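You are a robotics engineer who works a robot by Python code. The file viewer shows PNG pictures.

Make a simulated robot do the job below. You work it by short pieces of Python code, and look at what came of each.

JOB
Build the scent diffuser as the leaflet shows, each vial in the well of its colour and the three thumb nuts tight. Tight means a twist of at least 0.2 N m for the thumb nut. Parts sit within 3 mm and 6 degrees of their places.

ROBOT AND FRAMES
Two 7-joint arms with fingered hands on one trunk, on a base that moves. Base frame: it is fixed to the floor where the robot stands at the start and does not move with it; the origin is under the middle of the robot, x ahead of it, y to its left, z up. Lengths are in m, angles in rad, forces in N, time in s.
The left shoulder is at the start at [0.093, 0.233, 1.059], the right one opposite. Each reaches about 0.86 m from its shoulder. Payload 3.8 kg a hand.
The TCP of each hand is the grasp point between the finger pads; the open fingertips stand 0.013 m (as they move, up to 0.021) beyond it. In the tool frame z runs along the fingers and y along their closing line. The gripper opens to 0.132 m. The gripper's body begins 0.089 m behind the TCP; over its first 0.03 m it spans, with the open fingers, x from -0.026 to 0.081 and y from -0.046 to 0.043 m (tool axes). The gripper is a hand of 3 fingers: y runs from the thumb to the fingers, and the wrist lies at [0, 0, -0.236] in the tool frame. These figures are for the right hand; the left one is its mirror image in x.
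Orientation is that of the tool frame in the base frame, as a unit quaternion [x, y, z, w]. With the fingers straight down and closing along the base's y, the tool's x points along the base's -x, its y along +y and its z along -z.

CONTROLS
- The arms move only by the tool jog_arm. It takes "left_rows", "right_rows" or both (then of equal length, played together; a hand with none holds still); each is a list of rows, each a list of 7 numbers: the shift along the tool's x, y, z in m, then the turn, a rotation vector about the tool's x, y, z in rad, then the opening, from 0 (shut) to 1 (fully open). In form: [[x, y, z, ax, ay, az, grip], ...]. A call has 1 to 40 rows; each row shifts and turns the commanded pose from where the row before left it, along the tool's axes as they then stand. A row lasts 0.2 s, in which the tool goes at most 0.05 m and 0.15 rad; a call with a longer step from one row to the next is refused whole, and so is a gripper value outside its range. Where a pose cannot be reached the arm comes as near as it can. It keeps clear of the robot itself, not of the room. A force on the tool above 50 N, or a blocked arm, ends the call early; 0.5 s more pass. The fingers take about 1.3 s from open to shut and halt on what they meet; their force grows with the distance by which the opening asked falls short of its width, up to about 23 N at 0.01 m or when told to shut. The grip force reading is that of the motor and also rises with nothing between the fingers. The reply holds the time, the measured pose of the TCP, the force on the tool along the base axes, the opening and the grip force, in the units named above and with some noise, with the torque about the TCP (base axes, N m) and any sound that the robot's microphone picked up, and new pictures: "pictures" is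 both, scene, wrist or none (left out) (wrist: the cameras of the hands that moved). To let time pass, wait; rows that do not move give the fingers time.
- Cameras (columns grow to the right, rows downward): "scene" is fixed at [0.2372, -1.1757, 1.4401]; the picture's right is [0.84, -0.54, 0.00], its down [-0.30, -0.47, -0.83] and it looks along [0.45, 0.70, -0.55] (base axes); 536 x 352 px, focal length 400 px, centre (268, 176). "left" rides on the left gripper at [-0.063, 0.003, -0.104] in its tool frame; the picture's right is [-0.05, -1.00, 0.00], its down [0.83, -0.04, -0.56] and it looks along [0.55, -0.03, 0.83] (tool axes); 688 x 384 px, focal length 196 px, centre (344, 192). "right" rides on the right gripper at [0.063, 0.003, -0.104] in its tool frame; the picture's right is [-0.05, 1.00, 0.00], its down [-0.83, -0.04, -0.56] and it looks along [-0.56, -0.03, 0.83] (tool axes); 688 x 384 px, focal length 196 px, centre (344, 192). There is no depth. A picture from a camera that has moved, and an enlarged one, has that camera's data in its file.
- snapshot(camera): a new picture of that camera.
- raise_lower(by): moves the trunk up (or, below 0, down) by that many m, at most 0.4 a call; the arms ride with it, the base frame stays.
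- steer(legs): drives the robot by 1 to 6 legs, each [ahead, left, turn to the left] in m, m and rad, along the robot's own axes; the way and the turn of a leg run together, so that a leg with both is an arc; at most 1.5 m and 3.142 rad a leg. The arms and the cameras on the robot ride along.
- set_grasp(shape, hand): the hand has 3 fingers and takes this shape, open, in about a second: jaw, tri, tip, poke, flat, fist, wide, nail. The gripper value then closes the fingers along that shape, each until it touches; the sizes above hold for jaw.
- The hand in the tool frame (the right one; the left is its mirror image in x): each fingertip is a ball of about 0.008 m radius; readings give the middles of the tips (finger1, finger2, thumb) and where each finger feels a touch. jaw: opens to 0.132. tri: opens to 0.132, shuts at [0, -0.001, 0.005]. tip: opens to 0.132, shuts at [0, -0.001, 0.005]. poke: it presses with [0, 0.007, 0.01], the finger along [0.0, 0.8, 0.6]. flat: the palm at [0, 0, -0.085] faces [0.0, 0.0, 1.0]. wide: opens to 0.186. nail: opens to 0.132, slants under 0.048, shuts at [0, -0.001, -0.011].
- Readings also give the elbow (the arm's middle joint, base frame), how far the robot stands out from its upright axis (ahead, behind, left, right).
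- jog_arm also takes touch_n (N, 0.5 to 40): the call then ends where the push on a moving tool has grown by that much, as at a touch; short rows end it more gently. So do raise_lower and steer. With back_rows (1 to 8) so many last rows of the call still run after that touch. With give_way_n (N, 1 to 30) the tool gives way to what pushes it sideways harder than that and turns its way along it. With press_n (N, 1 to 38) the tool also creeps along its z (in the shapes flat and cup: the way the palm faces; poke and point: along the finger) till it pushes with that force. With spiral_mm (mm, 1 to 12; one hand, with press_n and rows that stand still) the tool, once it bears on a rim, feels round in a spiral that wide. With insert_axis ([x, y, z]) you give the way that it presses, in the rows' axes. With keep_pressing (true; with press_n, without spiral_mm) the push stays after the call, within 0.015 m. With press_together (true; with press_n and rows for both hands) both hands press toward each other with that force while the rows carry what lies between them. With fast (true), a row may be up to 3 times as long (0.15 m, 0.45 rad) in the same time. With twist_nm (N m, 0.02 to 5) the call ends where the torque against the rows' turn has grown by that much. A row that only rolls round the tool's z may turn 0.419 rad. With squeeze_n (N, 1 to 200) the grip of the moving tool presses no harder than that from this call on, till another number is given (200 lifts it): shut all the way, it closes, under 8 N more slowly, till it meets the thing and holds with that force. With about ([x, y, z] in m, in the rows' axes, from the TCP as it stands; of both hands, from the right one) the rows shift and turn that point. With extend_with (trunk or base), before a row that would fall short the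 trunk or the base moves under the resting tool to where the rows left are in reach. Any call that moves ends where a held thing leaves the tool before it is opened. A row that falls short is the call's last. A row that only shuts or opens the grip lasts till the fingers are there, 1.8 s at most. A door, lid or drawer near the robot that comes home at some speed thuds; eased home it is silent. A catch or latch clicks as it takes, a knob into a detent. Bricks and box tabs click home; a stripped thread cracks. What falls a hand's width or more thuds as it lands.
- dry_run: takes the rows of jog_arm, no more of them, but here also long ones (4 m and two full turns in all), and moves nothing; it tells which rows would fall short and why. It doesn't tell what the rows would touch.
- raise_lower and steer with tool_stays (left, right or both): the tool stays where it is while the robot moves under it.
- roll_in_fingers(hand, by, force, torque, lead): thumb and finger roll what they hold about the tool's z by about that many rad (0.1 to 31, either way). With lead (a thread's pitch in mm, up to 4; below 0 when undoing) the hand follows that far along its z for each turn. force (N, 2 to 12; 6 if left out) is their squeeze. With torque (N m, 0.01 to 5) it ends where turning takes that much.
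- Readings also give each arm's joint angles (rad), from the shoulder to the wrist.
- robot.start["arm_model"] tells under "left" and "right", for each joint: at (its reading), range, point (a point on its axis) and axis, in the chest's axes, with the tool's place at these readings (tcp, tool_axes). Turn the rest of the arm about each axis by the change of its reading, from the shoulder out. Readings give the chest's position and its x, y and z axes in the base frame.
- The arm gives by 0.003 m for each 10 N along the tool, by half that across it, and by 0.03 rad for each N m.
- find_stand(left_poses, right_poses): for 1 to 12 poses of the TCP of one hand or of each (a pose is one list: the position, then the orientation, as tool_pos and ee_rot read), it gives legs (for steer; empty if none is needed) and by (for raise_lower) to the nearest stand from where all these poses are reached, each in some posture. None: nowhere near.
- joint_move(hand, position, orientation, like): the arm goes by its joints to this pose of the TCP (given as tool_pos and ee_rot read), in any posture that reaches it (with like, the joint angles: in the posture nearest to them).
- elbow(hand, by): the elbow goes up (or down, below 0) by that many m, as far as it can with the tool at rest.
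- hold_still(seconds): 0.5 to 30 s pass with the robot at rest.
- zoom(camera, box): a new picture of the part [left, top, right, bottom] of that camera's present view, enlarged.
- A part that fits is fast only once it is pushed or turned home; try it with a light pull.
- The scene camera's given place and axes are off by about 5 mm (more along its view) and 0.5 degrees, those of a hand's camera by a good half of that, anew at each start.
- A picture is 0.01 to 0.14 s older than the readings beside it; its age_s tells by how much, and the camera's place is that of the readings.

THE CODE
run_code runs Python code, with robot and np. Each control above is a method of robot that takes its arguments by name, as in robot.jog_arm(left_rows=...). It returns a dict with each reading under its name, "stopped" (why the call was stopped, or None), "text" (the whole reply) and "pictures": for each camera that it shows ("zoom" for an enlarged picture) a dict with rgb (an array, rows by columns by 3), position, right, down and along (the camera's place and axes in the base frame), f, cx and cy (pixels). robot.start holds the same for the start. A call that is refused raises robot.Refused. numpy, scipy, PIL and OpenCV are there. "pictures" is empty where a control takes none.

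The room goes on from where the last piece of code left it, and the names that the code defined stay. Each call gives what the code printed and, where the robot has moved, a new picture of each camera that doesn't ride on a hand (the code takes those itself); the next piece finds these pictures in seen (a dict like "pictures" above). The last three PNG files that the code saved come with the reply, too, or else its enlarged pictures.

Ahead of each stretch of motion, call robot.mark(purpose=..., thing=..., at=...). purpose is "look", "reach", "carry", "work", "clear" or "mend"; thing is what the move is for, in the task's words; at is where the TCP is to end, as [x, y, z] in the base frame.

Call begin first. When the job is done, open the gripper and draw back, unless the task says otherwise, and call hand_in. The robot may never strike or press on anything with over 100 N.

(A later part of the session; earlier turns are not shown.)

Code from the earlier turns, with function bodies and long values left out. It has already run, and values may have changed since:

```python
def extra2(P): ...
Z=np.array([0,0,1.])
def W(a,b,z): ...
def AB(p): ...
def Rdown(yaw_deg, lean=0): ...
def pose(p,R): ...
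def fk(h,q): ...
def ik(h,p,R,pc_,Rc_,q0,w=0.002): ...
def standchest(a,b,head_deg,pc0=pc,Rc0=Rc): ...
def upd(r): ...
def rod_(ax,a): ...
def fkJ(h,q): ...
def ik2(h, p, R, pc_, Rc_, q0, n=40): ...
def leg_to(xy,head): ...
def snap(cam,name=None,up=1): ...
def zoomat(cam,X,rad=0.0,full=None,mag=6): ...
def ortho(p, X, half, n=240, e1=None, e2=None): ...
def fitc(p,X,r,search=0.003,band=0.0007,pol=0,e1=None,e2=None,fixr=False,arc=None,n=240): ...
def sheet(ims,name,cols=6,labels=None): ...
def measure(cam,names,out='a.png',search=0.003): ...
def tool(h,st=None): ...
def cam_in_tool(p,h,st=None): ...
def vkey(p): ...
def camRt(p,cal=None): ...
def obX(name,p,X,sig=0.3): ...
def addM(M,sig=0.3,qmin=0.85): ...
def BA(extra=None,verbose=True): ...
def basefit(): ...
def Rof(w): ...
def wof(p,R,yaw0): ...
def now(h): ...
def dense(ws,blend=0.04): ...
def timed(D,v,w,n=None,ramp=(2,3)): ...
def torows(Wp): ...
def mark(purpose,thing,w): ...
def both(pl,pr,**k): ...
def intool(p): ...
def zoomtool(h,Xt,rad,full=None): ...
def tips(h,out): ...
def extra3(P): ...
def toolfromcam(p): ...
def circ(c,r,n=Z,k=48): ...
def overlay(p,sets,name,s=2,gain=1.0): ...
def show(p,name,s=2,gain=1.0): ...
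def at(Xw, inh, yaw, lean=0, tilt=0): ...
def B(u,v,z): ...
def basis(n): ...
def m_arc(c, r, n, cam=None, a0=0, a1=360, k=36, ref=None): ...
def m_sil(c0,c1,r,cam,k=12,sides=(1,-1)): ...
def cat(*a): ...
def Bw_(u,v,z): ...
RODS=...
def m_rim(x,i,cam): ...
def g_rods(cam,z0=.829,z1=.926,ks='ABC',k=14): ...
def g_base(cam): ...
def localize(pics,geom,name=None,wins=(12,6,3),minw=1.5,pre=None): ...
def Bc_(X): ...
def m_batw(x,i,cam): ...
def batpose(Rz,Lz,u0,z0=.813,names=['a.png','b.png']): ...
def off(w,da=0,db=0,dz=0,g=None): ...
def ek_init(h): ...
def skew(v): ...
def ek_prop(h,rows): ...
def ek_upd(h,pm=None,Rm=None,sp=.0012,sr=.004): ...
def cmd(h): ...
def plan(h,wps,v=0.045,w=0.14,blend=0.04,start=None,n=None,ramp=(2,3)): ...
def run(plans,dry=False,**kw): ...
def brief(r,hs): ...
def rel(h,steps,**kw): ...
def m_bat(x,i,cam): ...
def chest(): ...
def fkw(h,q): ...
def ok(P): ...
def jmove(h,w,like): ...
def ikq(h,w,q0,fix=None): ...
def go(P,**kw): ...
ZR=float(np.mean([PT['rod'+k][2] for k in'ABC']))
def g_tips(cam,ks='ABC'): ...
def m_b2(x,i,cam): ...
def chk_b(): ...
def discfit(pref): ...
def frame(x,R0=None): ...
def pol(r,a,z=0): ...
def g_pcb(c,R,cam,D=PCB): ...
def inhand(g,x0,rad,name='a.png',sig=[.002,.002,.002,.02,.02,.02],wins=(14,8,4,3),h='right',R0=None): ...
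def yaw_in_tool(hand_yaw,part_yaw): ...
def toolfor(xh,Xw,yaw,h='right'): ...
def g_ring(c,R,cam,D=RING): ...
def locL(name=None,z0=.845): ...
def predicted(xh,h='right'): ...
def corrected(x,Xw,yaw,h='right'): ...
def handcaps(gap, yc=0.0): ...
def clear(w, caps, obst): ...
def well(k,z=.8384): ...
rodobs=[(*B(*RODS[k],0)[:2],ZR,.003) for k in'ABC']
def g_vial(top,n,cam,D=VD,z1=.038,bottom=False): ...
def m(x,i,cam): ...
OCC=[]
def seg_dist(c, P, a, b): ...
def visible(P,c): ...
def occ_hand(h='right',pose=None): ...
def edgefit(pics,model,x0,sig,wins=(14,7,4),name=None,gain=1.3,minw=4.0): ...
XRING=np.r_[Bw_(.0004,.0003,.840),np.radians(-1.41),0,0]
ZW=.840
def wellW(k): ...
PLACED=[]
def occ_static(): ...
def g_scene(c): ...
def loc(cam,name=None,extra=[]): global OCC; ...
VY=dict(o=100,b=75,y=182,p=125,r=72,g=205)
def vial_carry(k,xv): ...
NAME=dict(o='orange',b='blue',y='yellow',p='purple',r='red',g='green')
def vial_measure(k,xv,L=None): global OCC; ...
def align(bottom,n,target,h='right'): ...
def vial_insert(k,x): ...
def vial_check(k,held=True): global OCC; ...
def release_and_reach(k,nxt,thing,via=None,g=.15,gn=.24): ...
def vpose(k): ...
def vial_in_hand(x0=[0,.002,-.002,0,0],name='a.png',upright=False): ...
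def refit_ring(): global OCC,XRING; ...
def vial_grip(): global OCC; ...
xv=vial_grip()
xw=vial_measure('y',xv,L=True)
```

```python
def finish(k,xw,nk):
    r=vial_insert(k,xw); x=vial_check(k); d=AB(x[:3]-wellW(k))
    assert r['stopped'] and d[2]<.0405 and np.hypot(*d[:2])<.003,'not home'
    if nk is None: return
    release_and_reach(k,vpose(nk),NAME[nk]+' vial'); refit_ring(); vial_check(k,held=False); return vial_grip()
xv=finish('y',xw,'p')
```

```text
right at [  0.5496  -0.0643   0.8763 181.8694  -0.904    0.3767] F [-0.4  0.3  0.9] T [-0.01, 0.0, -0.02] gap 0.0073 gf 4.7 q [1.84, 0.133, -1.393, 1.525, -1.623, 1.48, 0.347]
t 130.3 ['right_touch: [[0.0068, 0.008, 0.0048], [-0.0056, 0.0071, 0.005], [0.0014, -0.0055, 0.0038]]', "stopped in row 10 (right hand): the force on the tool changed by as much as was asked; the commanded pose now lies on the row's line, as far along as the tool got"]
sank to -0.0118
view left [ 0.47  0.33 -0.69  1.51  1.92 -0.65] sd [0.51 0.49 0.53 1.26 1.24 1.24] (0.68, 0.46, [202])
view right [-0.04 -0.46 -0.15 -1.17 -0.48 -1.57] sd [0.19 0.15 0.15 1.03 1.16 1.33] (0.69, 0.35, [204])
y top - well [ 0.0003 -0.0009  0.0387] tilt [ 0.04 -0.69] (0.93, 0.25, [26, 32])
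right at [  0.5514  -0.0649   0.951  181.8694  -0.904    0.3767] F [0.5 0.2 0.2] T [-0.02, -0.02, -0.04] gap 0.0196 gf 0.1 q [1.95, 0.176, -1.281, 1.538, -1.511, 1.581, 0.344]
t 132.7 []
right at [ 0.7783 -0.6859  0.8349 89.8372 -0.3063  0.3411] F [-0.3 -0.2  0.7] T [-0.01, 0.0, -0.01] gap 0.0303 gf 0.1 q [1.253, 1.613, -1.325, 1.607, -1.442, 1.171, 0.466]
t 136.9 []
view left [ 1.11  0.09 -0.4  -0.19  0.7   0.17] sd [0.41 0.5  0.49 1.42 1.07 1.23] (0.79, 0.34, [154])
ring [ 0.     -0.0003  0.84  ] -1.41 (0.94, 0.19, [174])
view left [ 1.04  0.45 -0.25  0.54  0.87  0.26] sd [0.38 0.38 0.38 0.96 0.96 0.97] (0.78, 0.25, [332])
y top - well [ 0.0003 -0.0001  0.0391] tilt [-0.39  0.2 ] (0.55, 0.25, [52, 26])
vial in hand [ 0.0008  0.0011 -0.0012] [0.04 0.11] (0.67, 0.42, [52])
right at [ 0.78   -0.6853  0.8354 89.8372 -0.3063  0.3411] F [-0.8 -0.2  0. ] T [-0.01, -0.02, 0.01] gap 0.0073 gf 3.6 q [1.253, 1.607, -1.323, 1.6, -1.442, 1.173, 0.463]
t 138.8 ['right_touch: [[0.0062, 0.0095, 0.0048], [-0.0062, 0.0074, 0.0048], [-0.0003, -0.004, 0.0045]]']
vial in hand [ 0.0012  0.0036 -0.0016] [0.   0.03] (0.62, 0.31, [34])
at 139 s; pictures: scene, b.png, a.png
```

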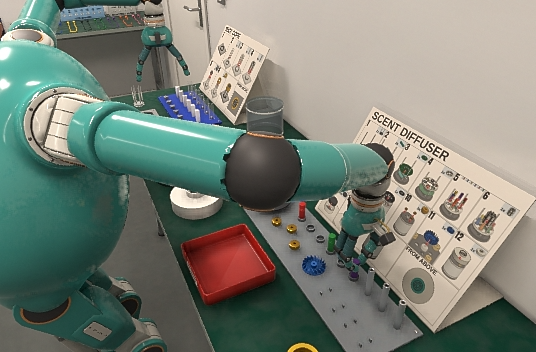

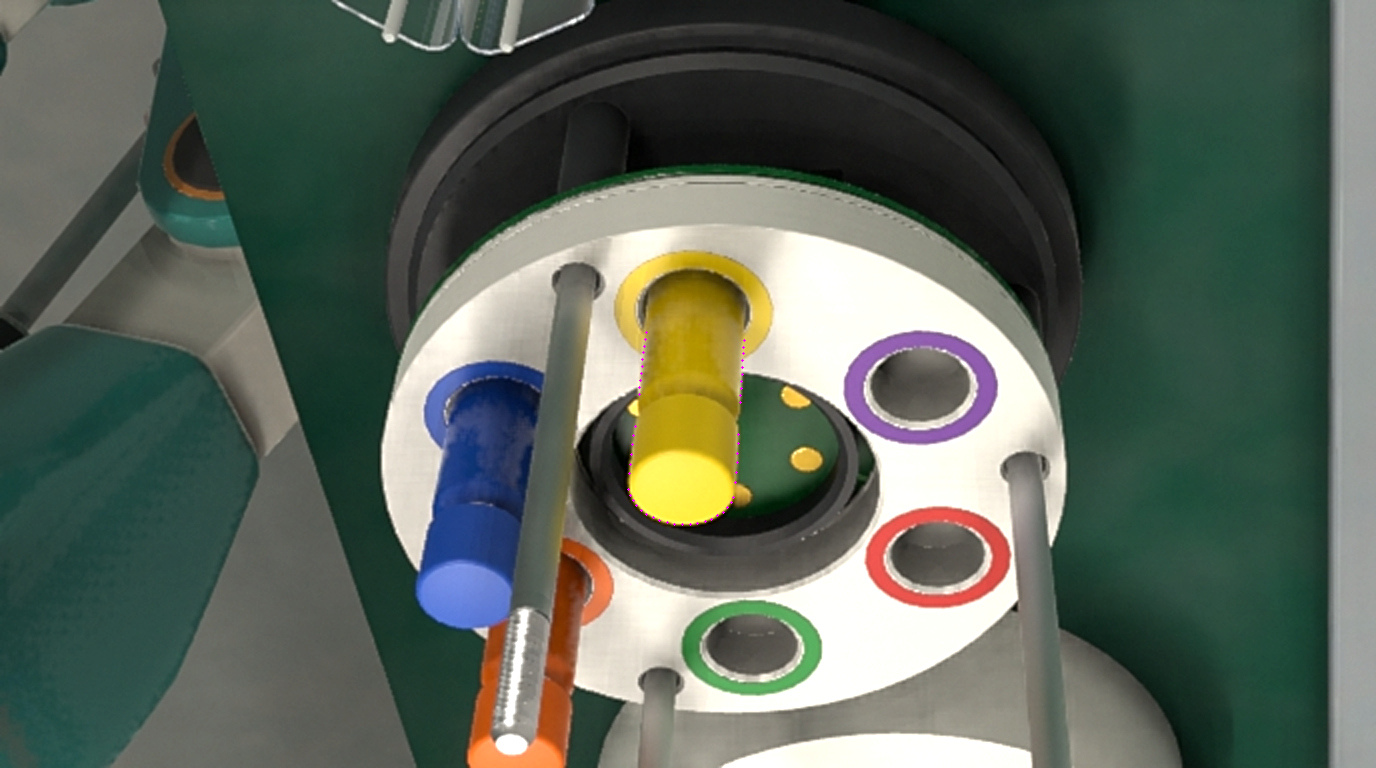

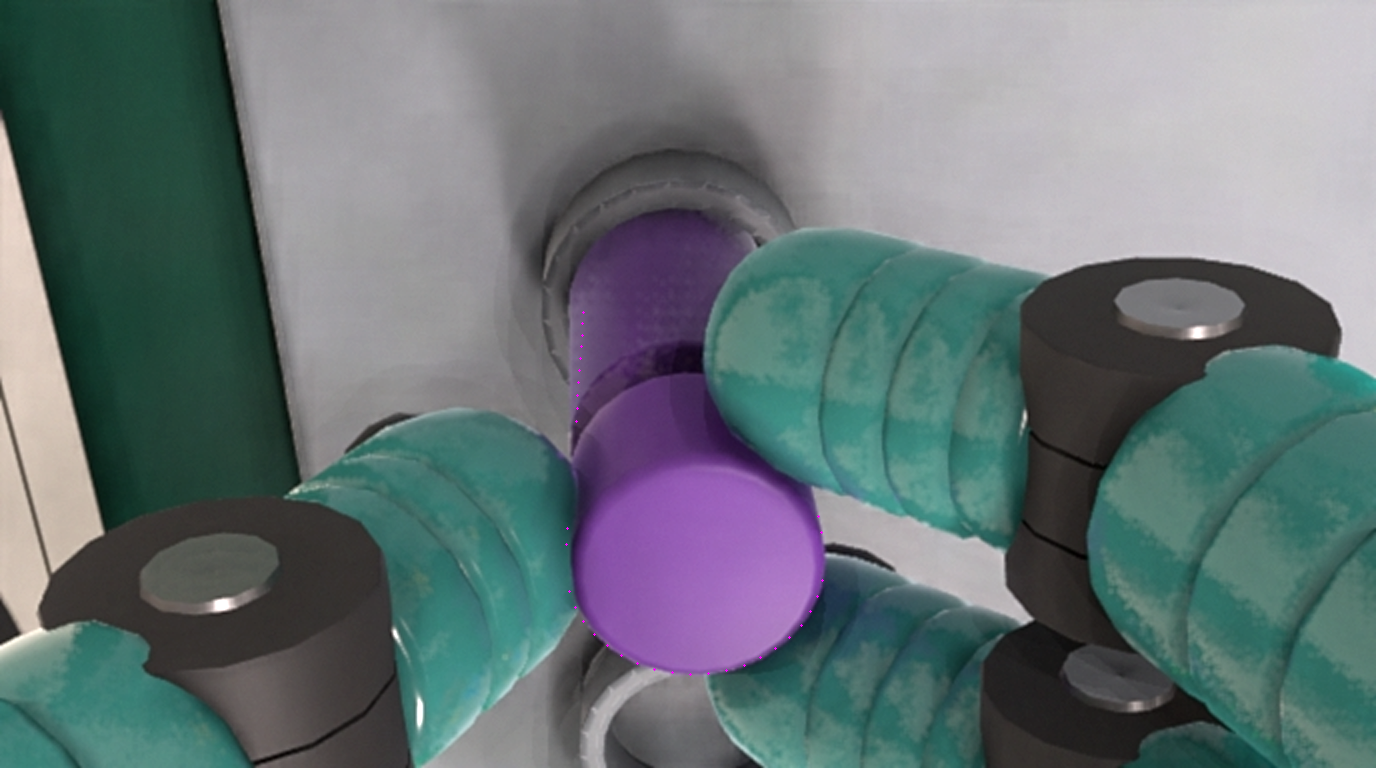

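```python
xv[3:]=[0,.015]
r=vial_carry('p',np.r_[.001,.0027,xv[2:]]); xw=vial_measure('p',xv,L=True)
```

```text
right at [  0.5879  -0.0861   0.899  124.8191   0.0986  -0.0583] F [-0.6  0.   0.1] T [-0.03, -0.04, 0.01] gap 0.0061 gf 4.9 q [1.859, 0.257, -1.37, 1.566, -1.58, 1.478, 1.264]
t 143.6 ['right_touch: [[0.0063, 0.0089, 0.0059], [-0.0066, 0.0075, 0.0045], [0.0002, -0.0046, 0.0049]]']
view left [1.03 0.58 0.   0.75 0.73 0.32] sd [0.41 0.42 0.42 1.08 1.04 1.1 ] (0.73, 0.3, [243])
view right [ 0.   -0.04  0.26 -0.07  1.11  1.24] sd [0.17 0.17 0.25 1.08 1.23 1.03] (0.79, 0.26, [221])
bottom - well [0.0016 0.0005 0.0102] tilt [-1.86 -1.62] L 0.0497 sd [0.14 0.16 0.1  4.04 4.11 0.01] (0.88, 0.22, [29, 53]) in hand [0.0011 0.0015 0.0487]
at 144 s; pictures: scene, a.png, b.png, c.png
```

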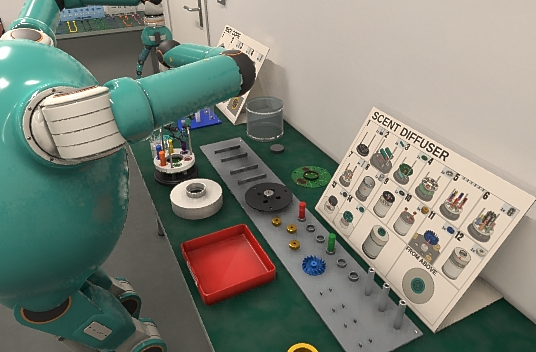

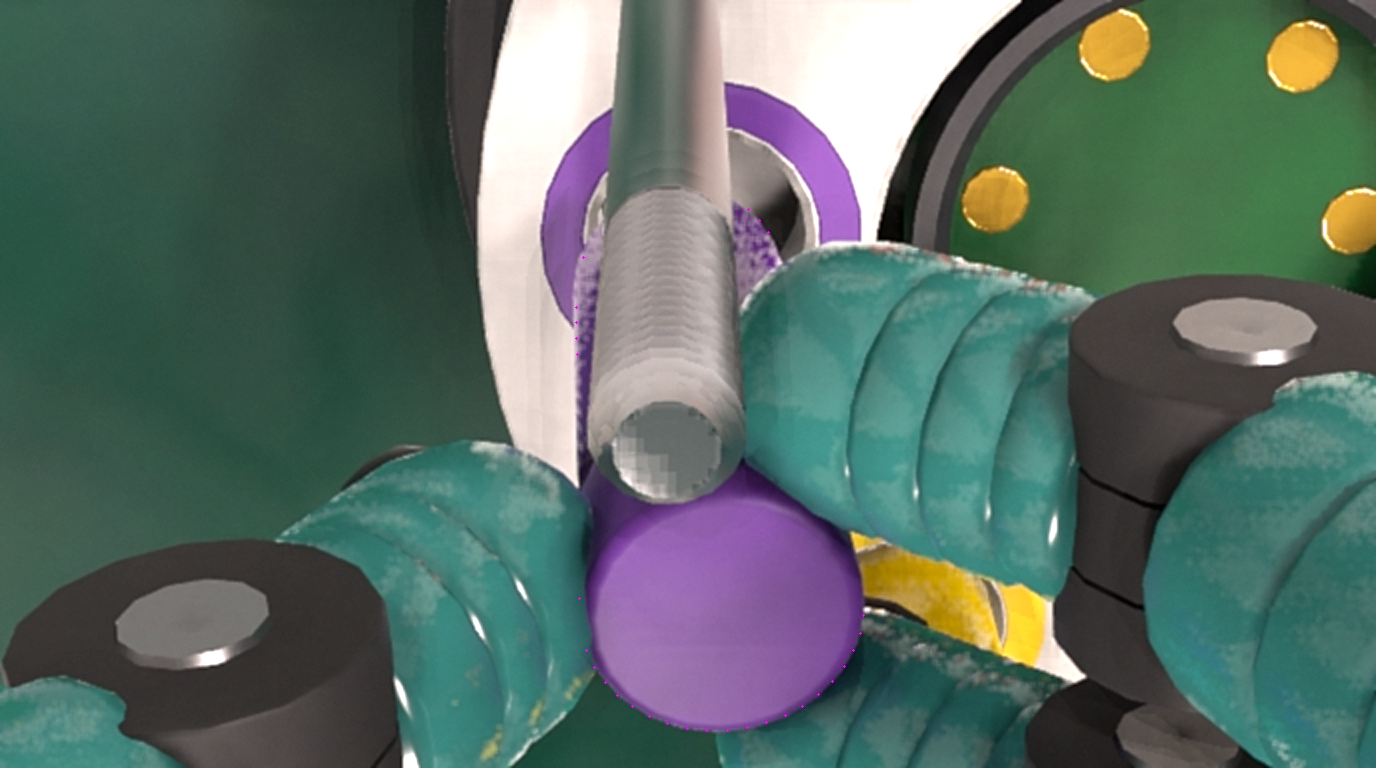

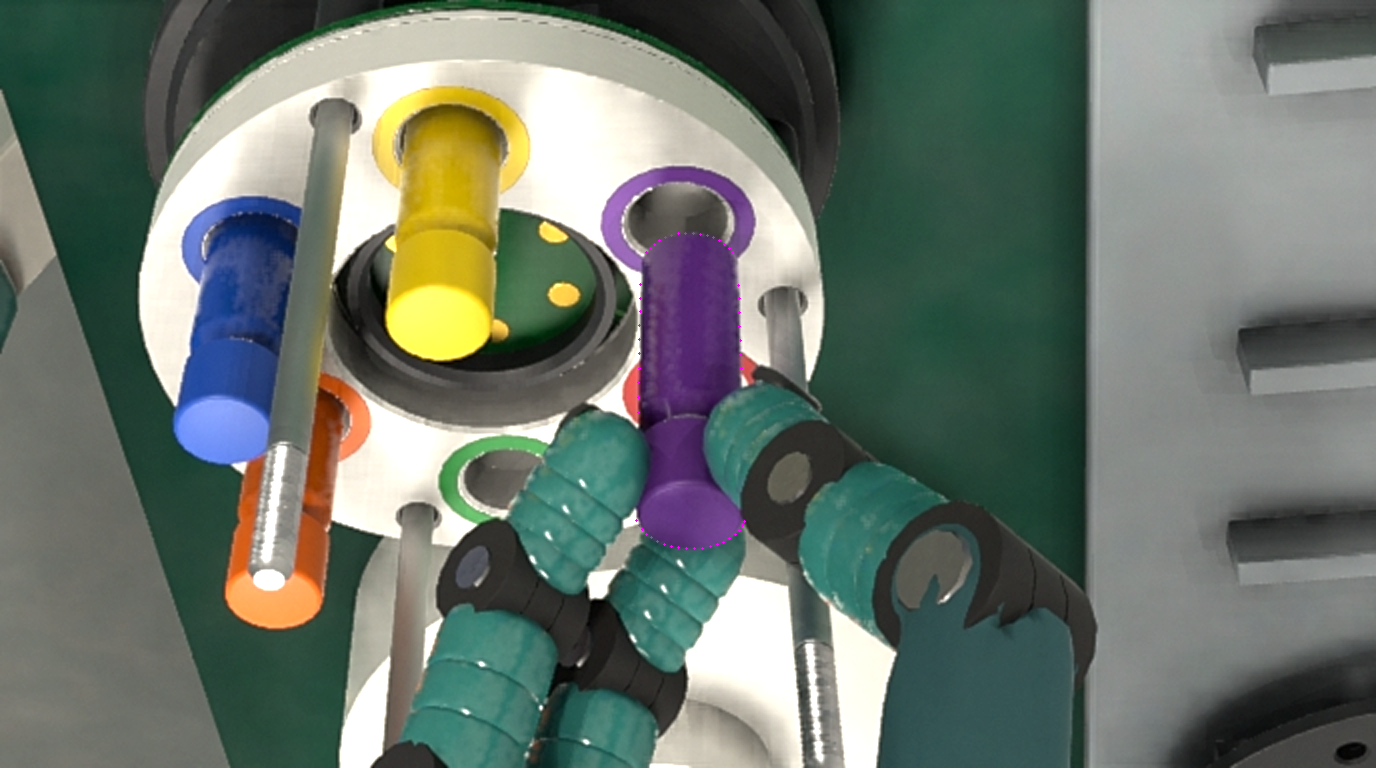

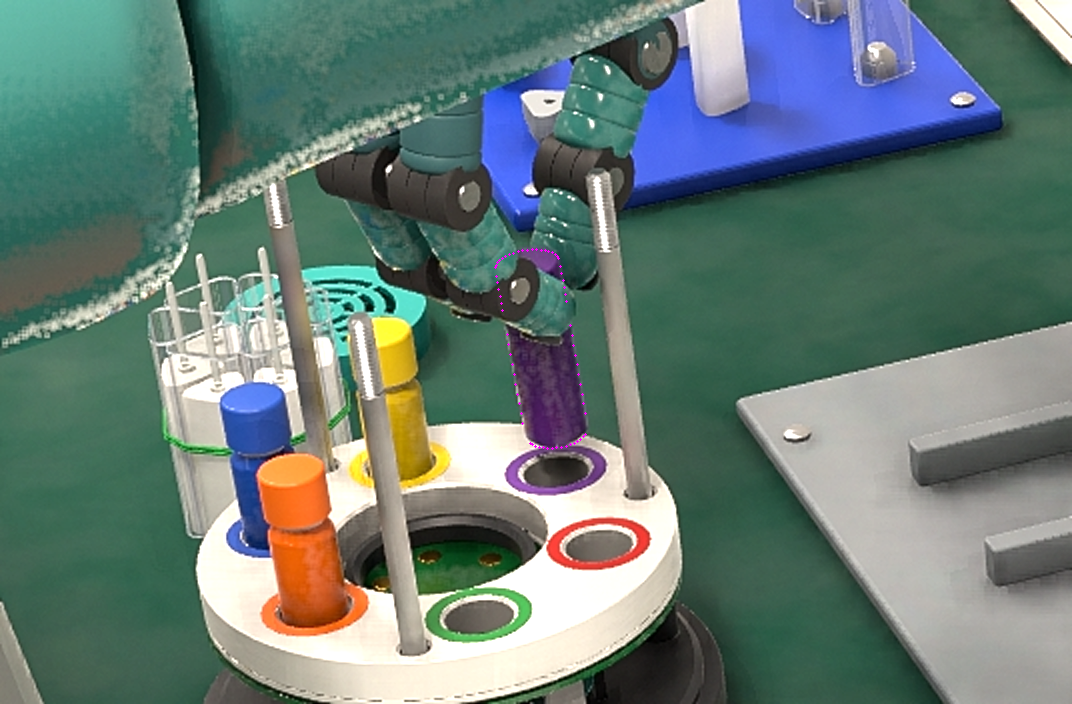

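```python
xv=finish('p',xw,'r')
for k,pl in(('r','obyp'),('g','obypr')):
    ob_=rodobs+[(*well(j)[:2],.879,.008) for j in pl]
    print(k,{yw:int(round(1000*clear(at(well(k,.872),[0,.003,.005],yw),handcaps(.020),ob_))) for yw in list(range(55,100,5))+list(range(185,230,5))+[340,350,360]})
```

```text
right at [  0.5884  -0.0833   0.878  124.814   -2.2414   0.2606] F [ 1.3 -0.5  1.4] T [0.01, 0.02, 0.0] gap 0.0067 gf 5.4 q [1.829, 0.22, -1.395, 1.497, -1.573, 1.475, 1.223]
t 145.9 ['right_touch: [[0.0067, 0.0088, 0.0051], [-0.0066, 0.0091, 0.005], [0.001, -0.0044, 0.0043]]', "stopped in row 9 (right hand): the force on the tool changed by as much as was asked; the commanded pose now lies on the row's line, as far along as the tool got"]
sank to -0.0103
view left [ 0.95  0.31 -0.   -0.01  1.1   0.21] sd [0.42 0.44 0.42 1.13 1.08 1.17] (0.7, 0.29, [219])
view right [-0.17  0.67  0.77 -0.58  1.58  0.63] sd [0.13 0.13 0.22 1.1  1.15 1.  ] (0.77, 0.27, [217])
p top - well [-0.0002  0.0003  0.0382] tilt [-0.29 -0.13] (0.71, 0.29, [33, 16])
right at [  0.5865  -0.0853   0.951  124.814   -2.2414   0.2606] F [-0.   0.2 -0.6] T [0.0, 0.03, 0.05] gap 0.0204 gf 0.1 q [1.934, 0.265, -1.295, 1.524, -1.468, 1.574, 1.234]
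t 148.0 []
right at [ 0.7805 -0.4678  0.8341 90.2468 -0.0768  0.085 ] F [-0.1  0.1  0. ] T [-0.02, 0.02, 0.01] gap 0.0311 gf 0.0 q [1.424, 1.222, -1.316, 1.752, -1.632, 1.321, 1.033]
t 151.3 []
view left [ 1.15  0.11 -0.41 -0.17  0.52  0.05] sd [0.4  0.5  0.5  1.44 1.07 1.23] (0.81, 0.32, [154])
ring [-0.     -0.0003  0.84  ] -1.4 (0.95, 0.23, [160])
view left [ 1.12  0.48 -0.1   0.4   0.56  0.12] sd [0.38 0.38 0.38 0.96 0.98 1.  ] (0.79, 0.25, [313])
p top - well [-0.     -0.0002  0.04  ] tilt [0.26 0.07] (0.3, 0.41, [52, 52])
vial in hand [-0.0008  0.0031 -0.0013] [0.03 0.13] (0.77, 0.41, [52])
right at [ 0.7805 -0.4651  0.8344 90.2468 -0.0768  0.085 ] F [ 0.  -0.1 -0.2] T [-0.02, -0.04, 0.02] gap 0.0073 gf 3.7 q [1.426, 1.22, -1.316, 1.754, -1.632, 1.323, 1.037]
t 152.9 ['right_touch: [[0.0061, 0.0084, 0.006], [-0.0069, 0.0068, 0.0054], [0.001, -0.0052, 0.0043]]']
vial in hand [ 0.0013  0.0027 -0.0016] [-0.02  0.14] (0.53, 0.74, [34])
r {55: 6, 60: 8, 65: 9, 70: 10, 75: 12, 80: 10, 85: 6, 90: 3, 95: 1, 185: -3, 190: -2, 195: 0, 200: 1, 205: 3, 210: 5, 215: 8, 220: 10, 225: 11, 340: -8, 350: -8, 360: -6}
g {55: -5, 60: -7, 65: -8, 70: -8, 75: -8, 80: -8, 85: -8, 90: -7, 95: -5, 185: 0, 190: 1, 195: 3, 200: 5, 205: 6, 210: 4, 215: 2, 220: 0, 225: -1, 340: 0, 350: 4, 360: 6}
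at 153 s; pictures: scene, b.png, a.png
```

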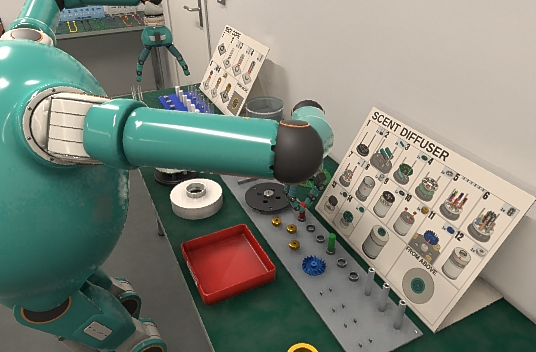

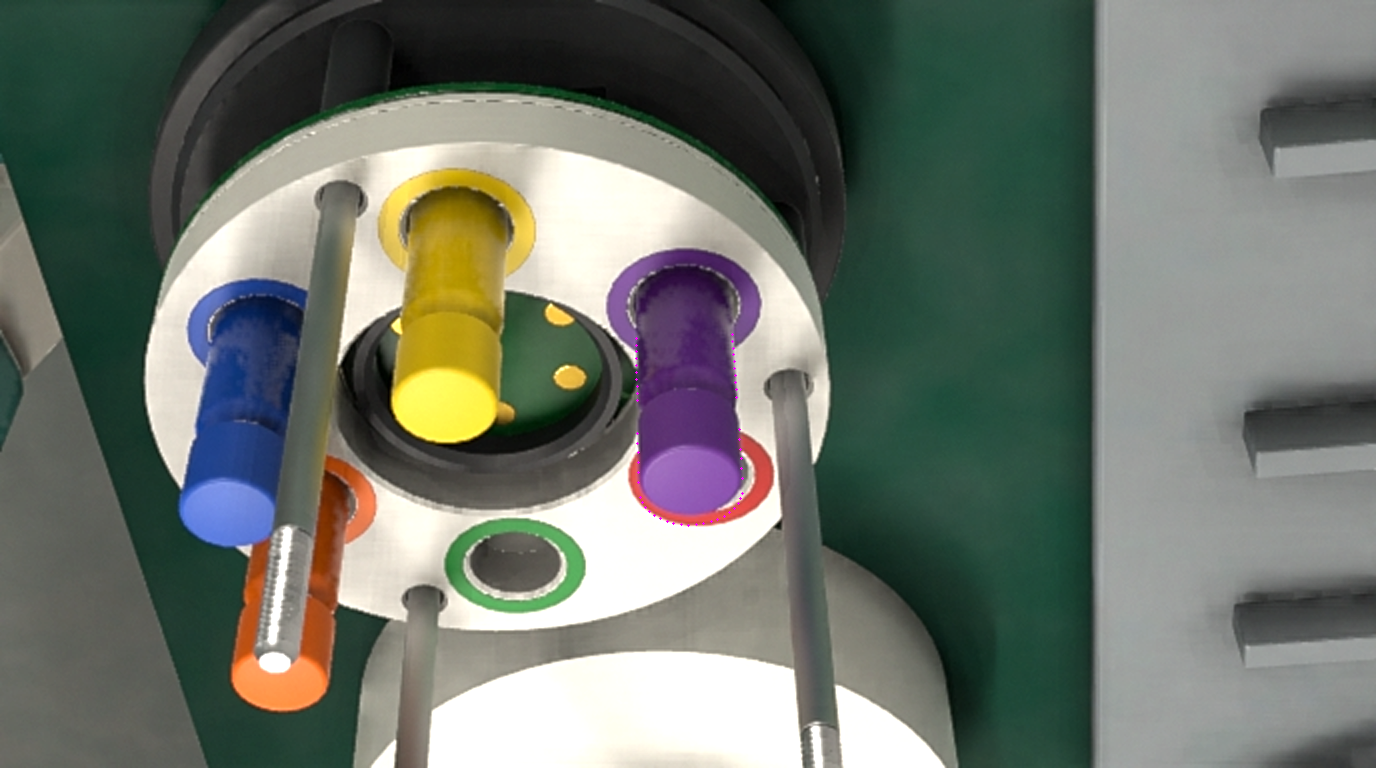

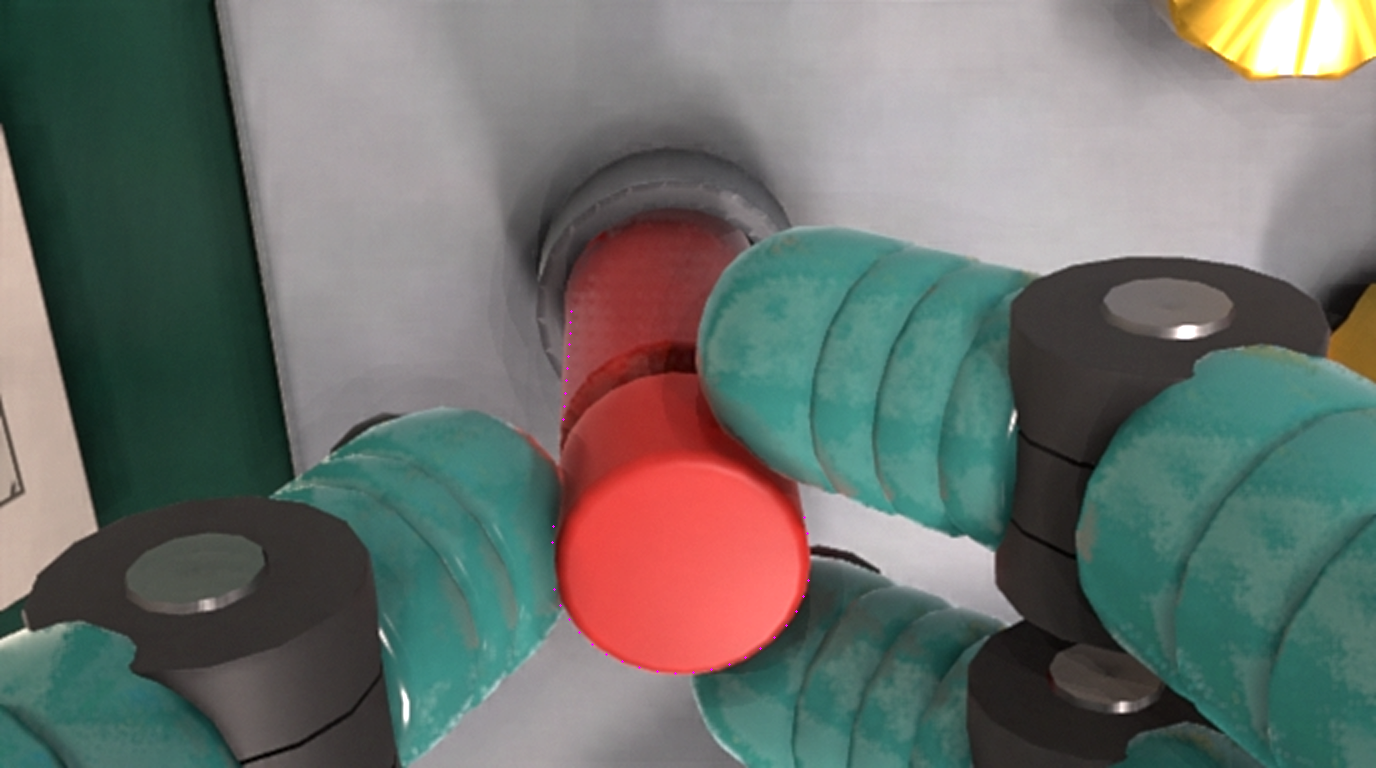

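```python
xv[3:]=[0,.015]; VY['r']=73; VY['g']=204
r=vial_carry('r',np.r_[.0012,.002,xv[2:]]); xw=vial_measure('r',xv,L=True)
```

```text
right at [ 0.5848 -0.1282  0.8994 73.1582 -0.4453 -0.1581] F [ 0.3  0.4 -0.2] T [0.03, 0.01, 0.0] gap 0.0074 gf 3.7 q [1.854, 0.386, -1.396, 1.744, -1.564, 1.449, 2.218]
t 156.7 ['right_touch: [[0.007, 0.0077, 0.0049], [-0.0055, 0.0076, 0.0052], [0.0009, -0.0059, 0.0044]]']
view left [1.03 0.69 0.06 0.95 0.83 0.33] sd [0.39 0.39 0.39 0.98 1.   1.04] (0.76, 0.26, [304])
view right [-0.98  1.23  1.31 -0.12  0.23  0.31] sd [0.2  0.16 0.2  0.98 1.13 1.25] (0.76, 0.27, [188])
bottom - well [-0.0015 -0.0001  0.0104] tilt [-0.41  1.34] L 0.0497 sd [0.11 0.09 0.11 2.88 2.72 0.01] (0.82, 0.36, [49, 41]) in hand [0.0022 0.0018 0.0482]
at 157 s; pictures: scene, a.png, b.png, c.png
```

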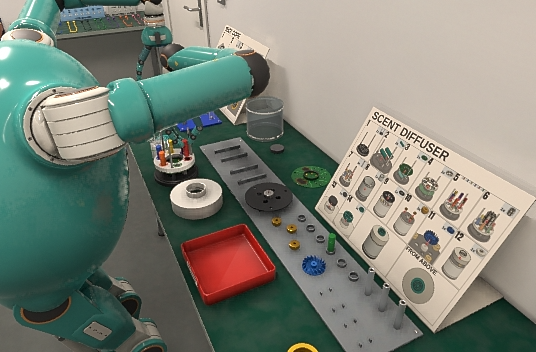

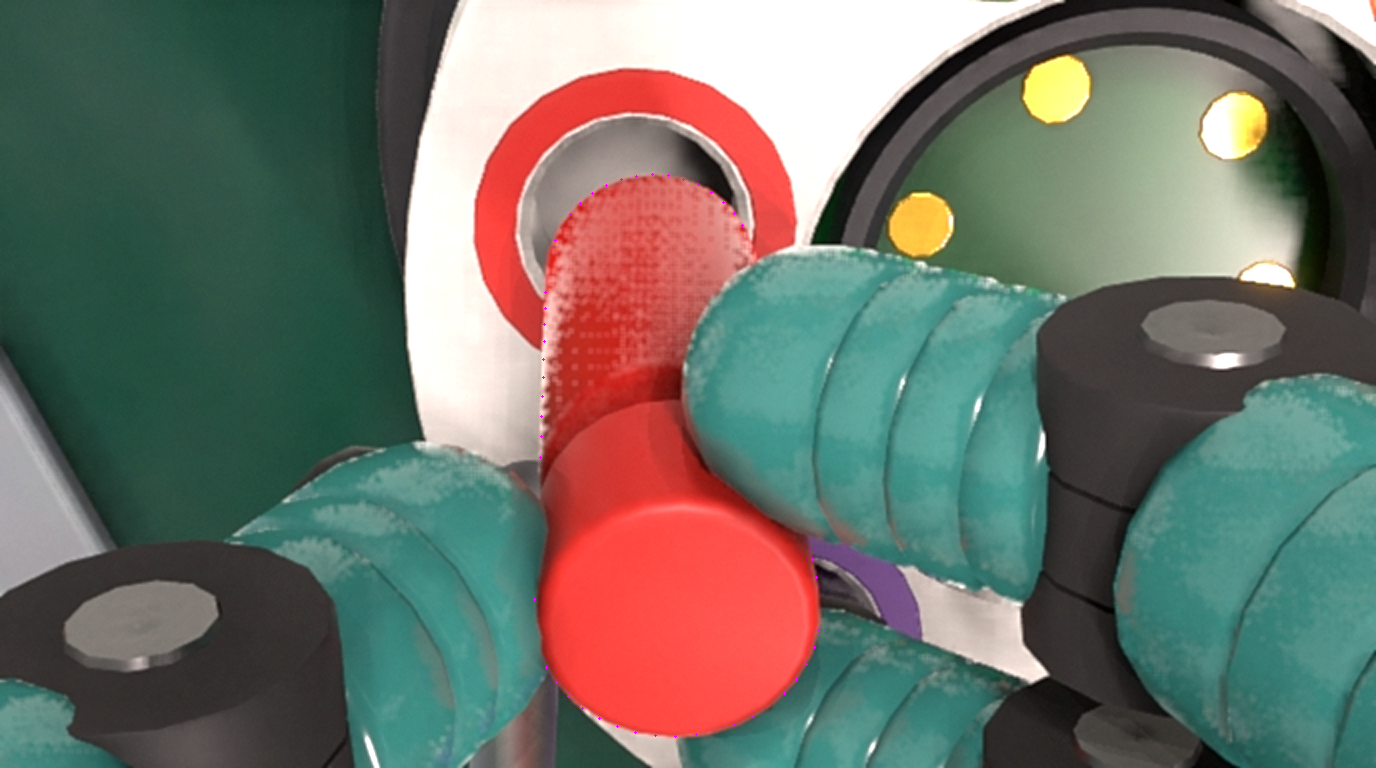

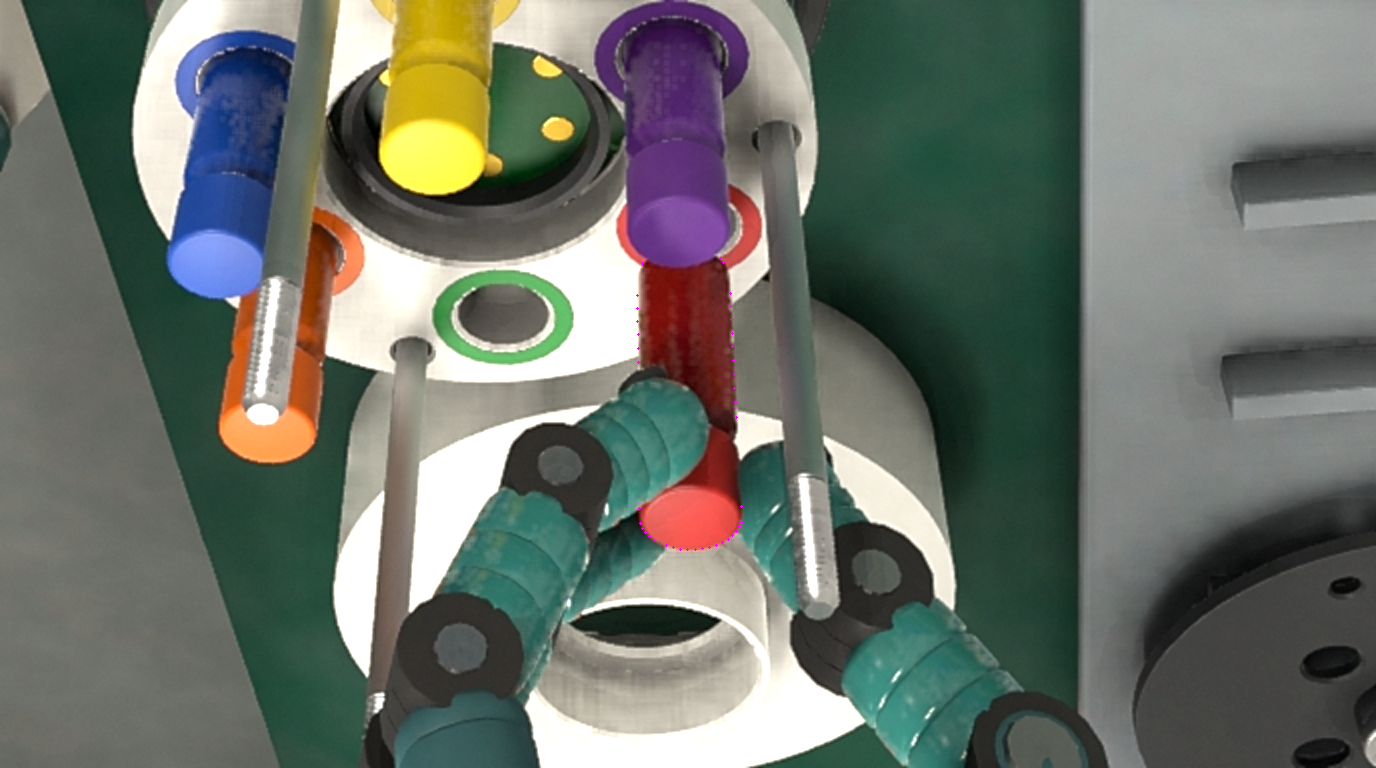

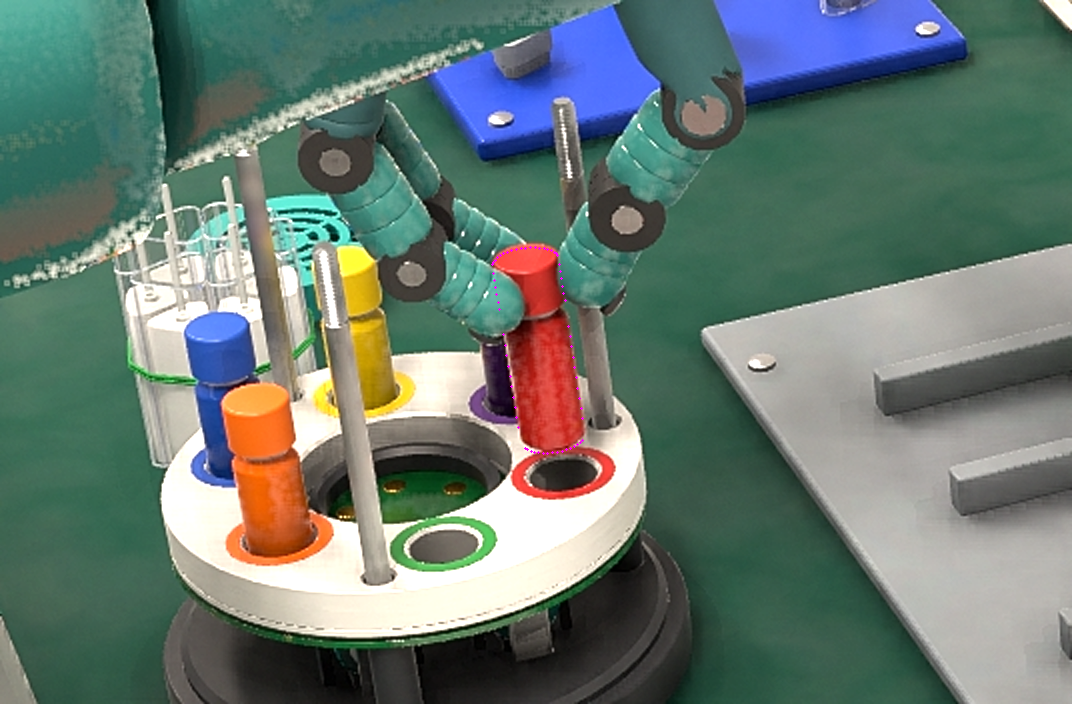

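```python
xv=finish('r',xw,'g')
```

```text
right at [ 0.5881 -0.1296  0.8763 73.1694 -1.1464 -1.174 ] F [0.4 0.5 1.6] T [-0.01, 0.01, -0.02] gap 0.0084 gf 4.1 q [1.812, 0.389, -1.421, 1.744, -1.609, 1.407, 2.21]
t 159.3 ['right_touch: [[0.0065, 0.0075, 0.0042], [-0.0052, 0.0066, 0.0051], [0.001, -0.0046, 0.0044]]', "stopped in row 10 (right hand): the force on the tool changed by as much as was asked; the commanded pose now lies on the row's line, as far along as the tool got"]
sank to -0.0121
view left [ 1.08  0.34  0.01 -0.02  0.6  -0.05] sd [0.39 0.4  0.39 1.02 1.   1.06] (0.74, 0.26, [283])
view right [-0.57  0.44 -0.18  0.01  0.56  0.61] sd [0.2  0.13 0.14 0.96 1.29 1.3 ] (0.74, 0.49, [183])
r top - well [0.0004 0.0001 0.0387] tilt [-0.09  0.18] (0.85, 0.32, [32, 33])
right at [ 0.5866 -0.1298  0.9506 73.1696 -1.0831 -1.2694] F [ 0.6 -0.1 -0.3] T [0.03, 0.01, -0.04] gap 0.0193 gf 0.0 q [1.915, 0.433, -1.314, 1.763, -1.48, 1.503, 2.21]
t 161.6 []
right at [ 0.7777 -0.5965  0.8358 89.8381  0.0087  0.1618] F [-0.2  0.9 -1.1] T [0.01, -0.01, 0.03] gap 0.0297 gf 0.0 q [1.316, 1.491, -1.325, 1.728, -1.541, 1.218, 0.731]
t 165.1 []
view left [ 1.2   0.09 -0.44 -0.17  0.47 -0.08] sd [0.41 0.5  0.48 1.42 1.09 1.24] (0.8, 0.31, [154])
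ring [ 0.0001 -0.0002  0.84  ] -1.34 (0.95, 0.22, [149])
view left [ 1.12  0.5  -0.13  0.47  0.67  0.07] sd [0.38 0.39 0.38 0.98 0.97 1.  ] (0.79, 0.25, [308])
r top - well [ 0.0003 -0.0003  0.0385] tilt [0.02 0.21] (0.46, 0.29, [50, 52])
vial in hand [ 0.0017  0.0005 -0.0011] [ 0.06 -0.01] (0.4, 1.09, [52])
right at [ 0.78   -0.5995  0.8384 89.8381  0.0087  0.1618] F [-0.   0.2  1.1] T [-0.02, -0.04, 0.01] gap 0.0036 gf 3.2 q [1.316, 1.489, -1.325, 1.716, -1.538, 1.22, 0.719]
t 167.0 ['right_touch: [[0.0051, 0.0046, 0.0051], [-0.0083, 0.0071, 0.0051], [-0.0013, -0.0058, 0.0046]]']
vial in hand [ 0.0003  0.0016 -0.0016] [ 0.01 -0.04] (0.48, 0.71, [29])
at 167 s; pictures: scene, b.png, a.png
```

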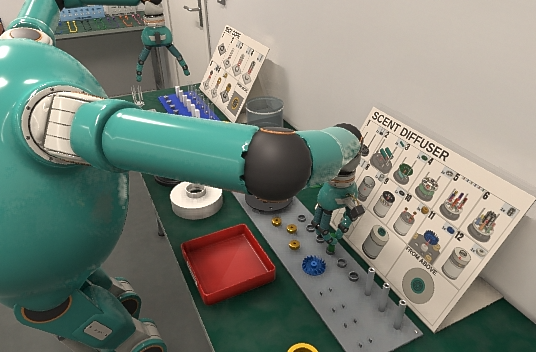

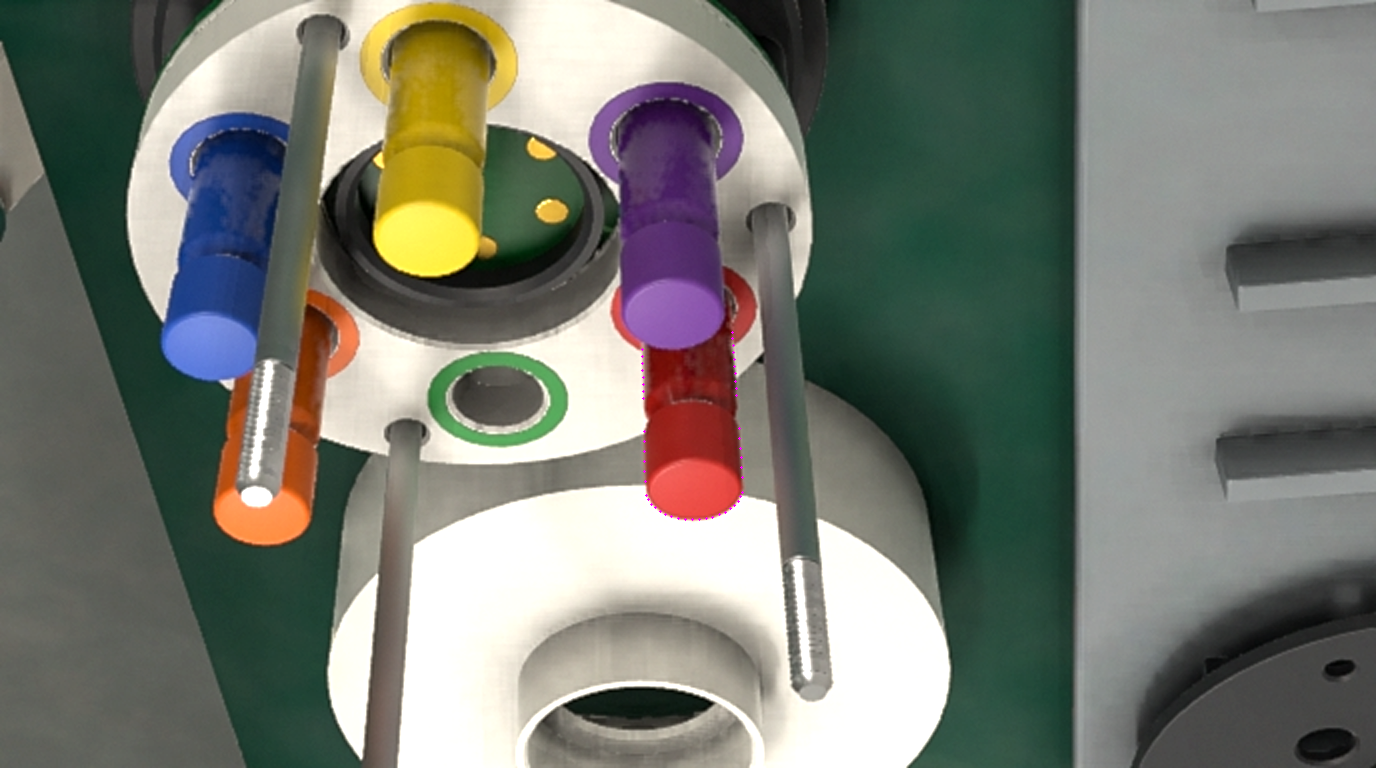

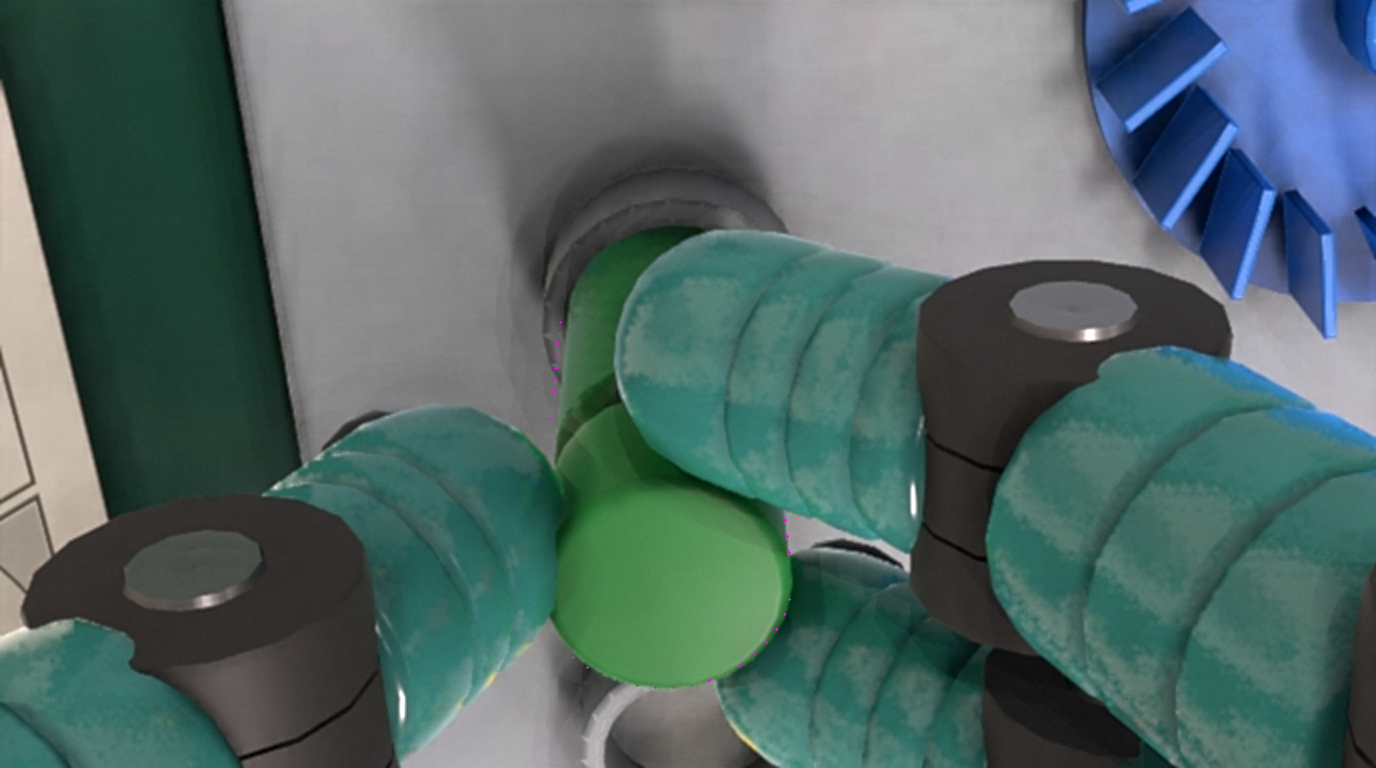

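```python
import inspect
print(xv, VY, PLACED, now('right'), now('left'))
```

```text
[ 0.0003  0.0016 -0.0016  0.0001 -0.0007] {'o': 100, 'b': 75, 'y': 182, 'p': 125, 'r': 73, 'g': 204} ['o', 'b', 'y', 'p', 'r'] [ 0.78   -0.5995  0.8384 89.8381  0.0087  0.1618] [ 0.5998  0.1194  1.0193 79.9917 -0.0689  0.0915]
at 167 s; pictures: none, as the robot has not moved
```

```python
xv[3:]=[0,.01]; r=vial_carry('g',np.r_[0,.0015,xv[2:]]); xw=vial_measure('g',xv,L=True)
```

```text
right at [  0.5466  -0.1481   0.898  203.9453   0.       0.    ] F [ 1.  -0.9  0.3] T [-0.01, -0.03, -0.01] gap 0.0048 gf 3.3 q [1.813, 0.393, -1.36, 1.909, -1.613, 1.497, 0.084]
t 171.9 ['right_touch: [[0.0042, 0.0051, 0.0058], [-0.0076, 0.0076, 0.0048], [-0.002, -0.006, 0.0043]]']
view left [ 1.11  0.41 -0.11  0.45  0.76  0.11] sd [0.39 0.4  0.39 1.02 0.99 1.06] (0.74, 0.25, [290])
view right [ 0.07  0.55 -0.05 -1.04  0.22 -0.22] sd [0.14 0.17 0.13 1.01 0.92 1.07] (0.8, 0.26, [258])
bottom - well [-0.0049 -0.0014  0.0073] tilt [ 1.27 -1.83] L 0.0497 sd [0.11 0.13 0.17 3.38 3.73 0.01] (0.75, 0.47, [42, 49]) in hand [-0.002   0.0002  0.0504]
at 172 s; pictures: scene, a.png, b.png, c.png
```

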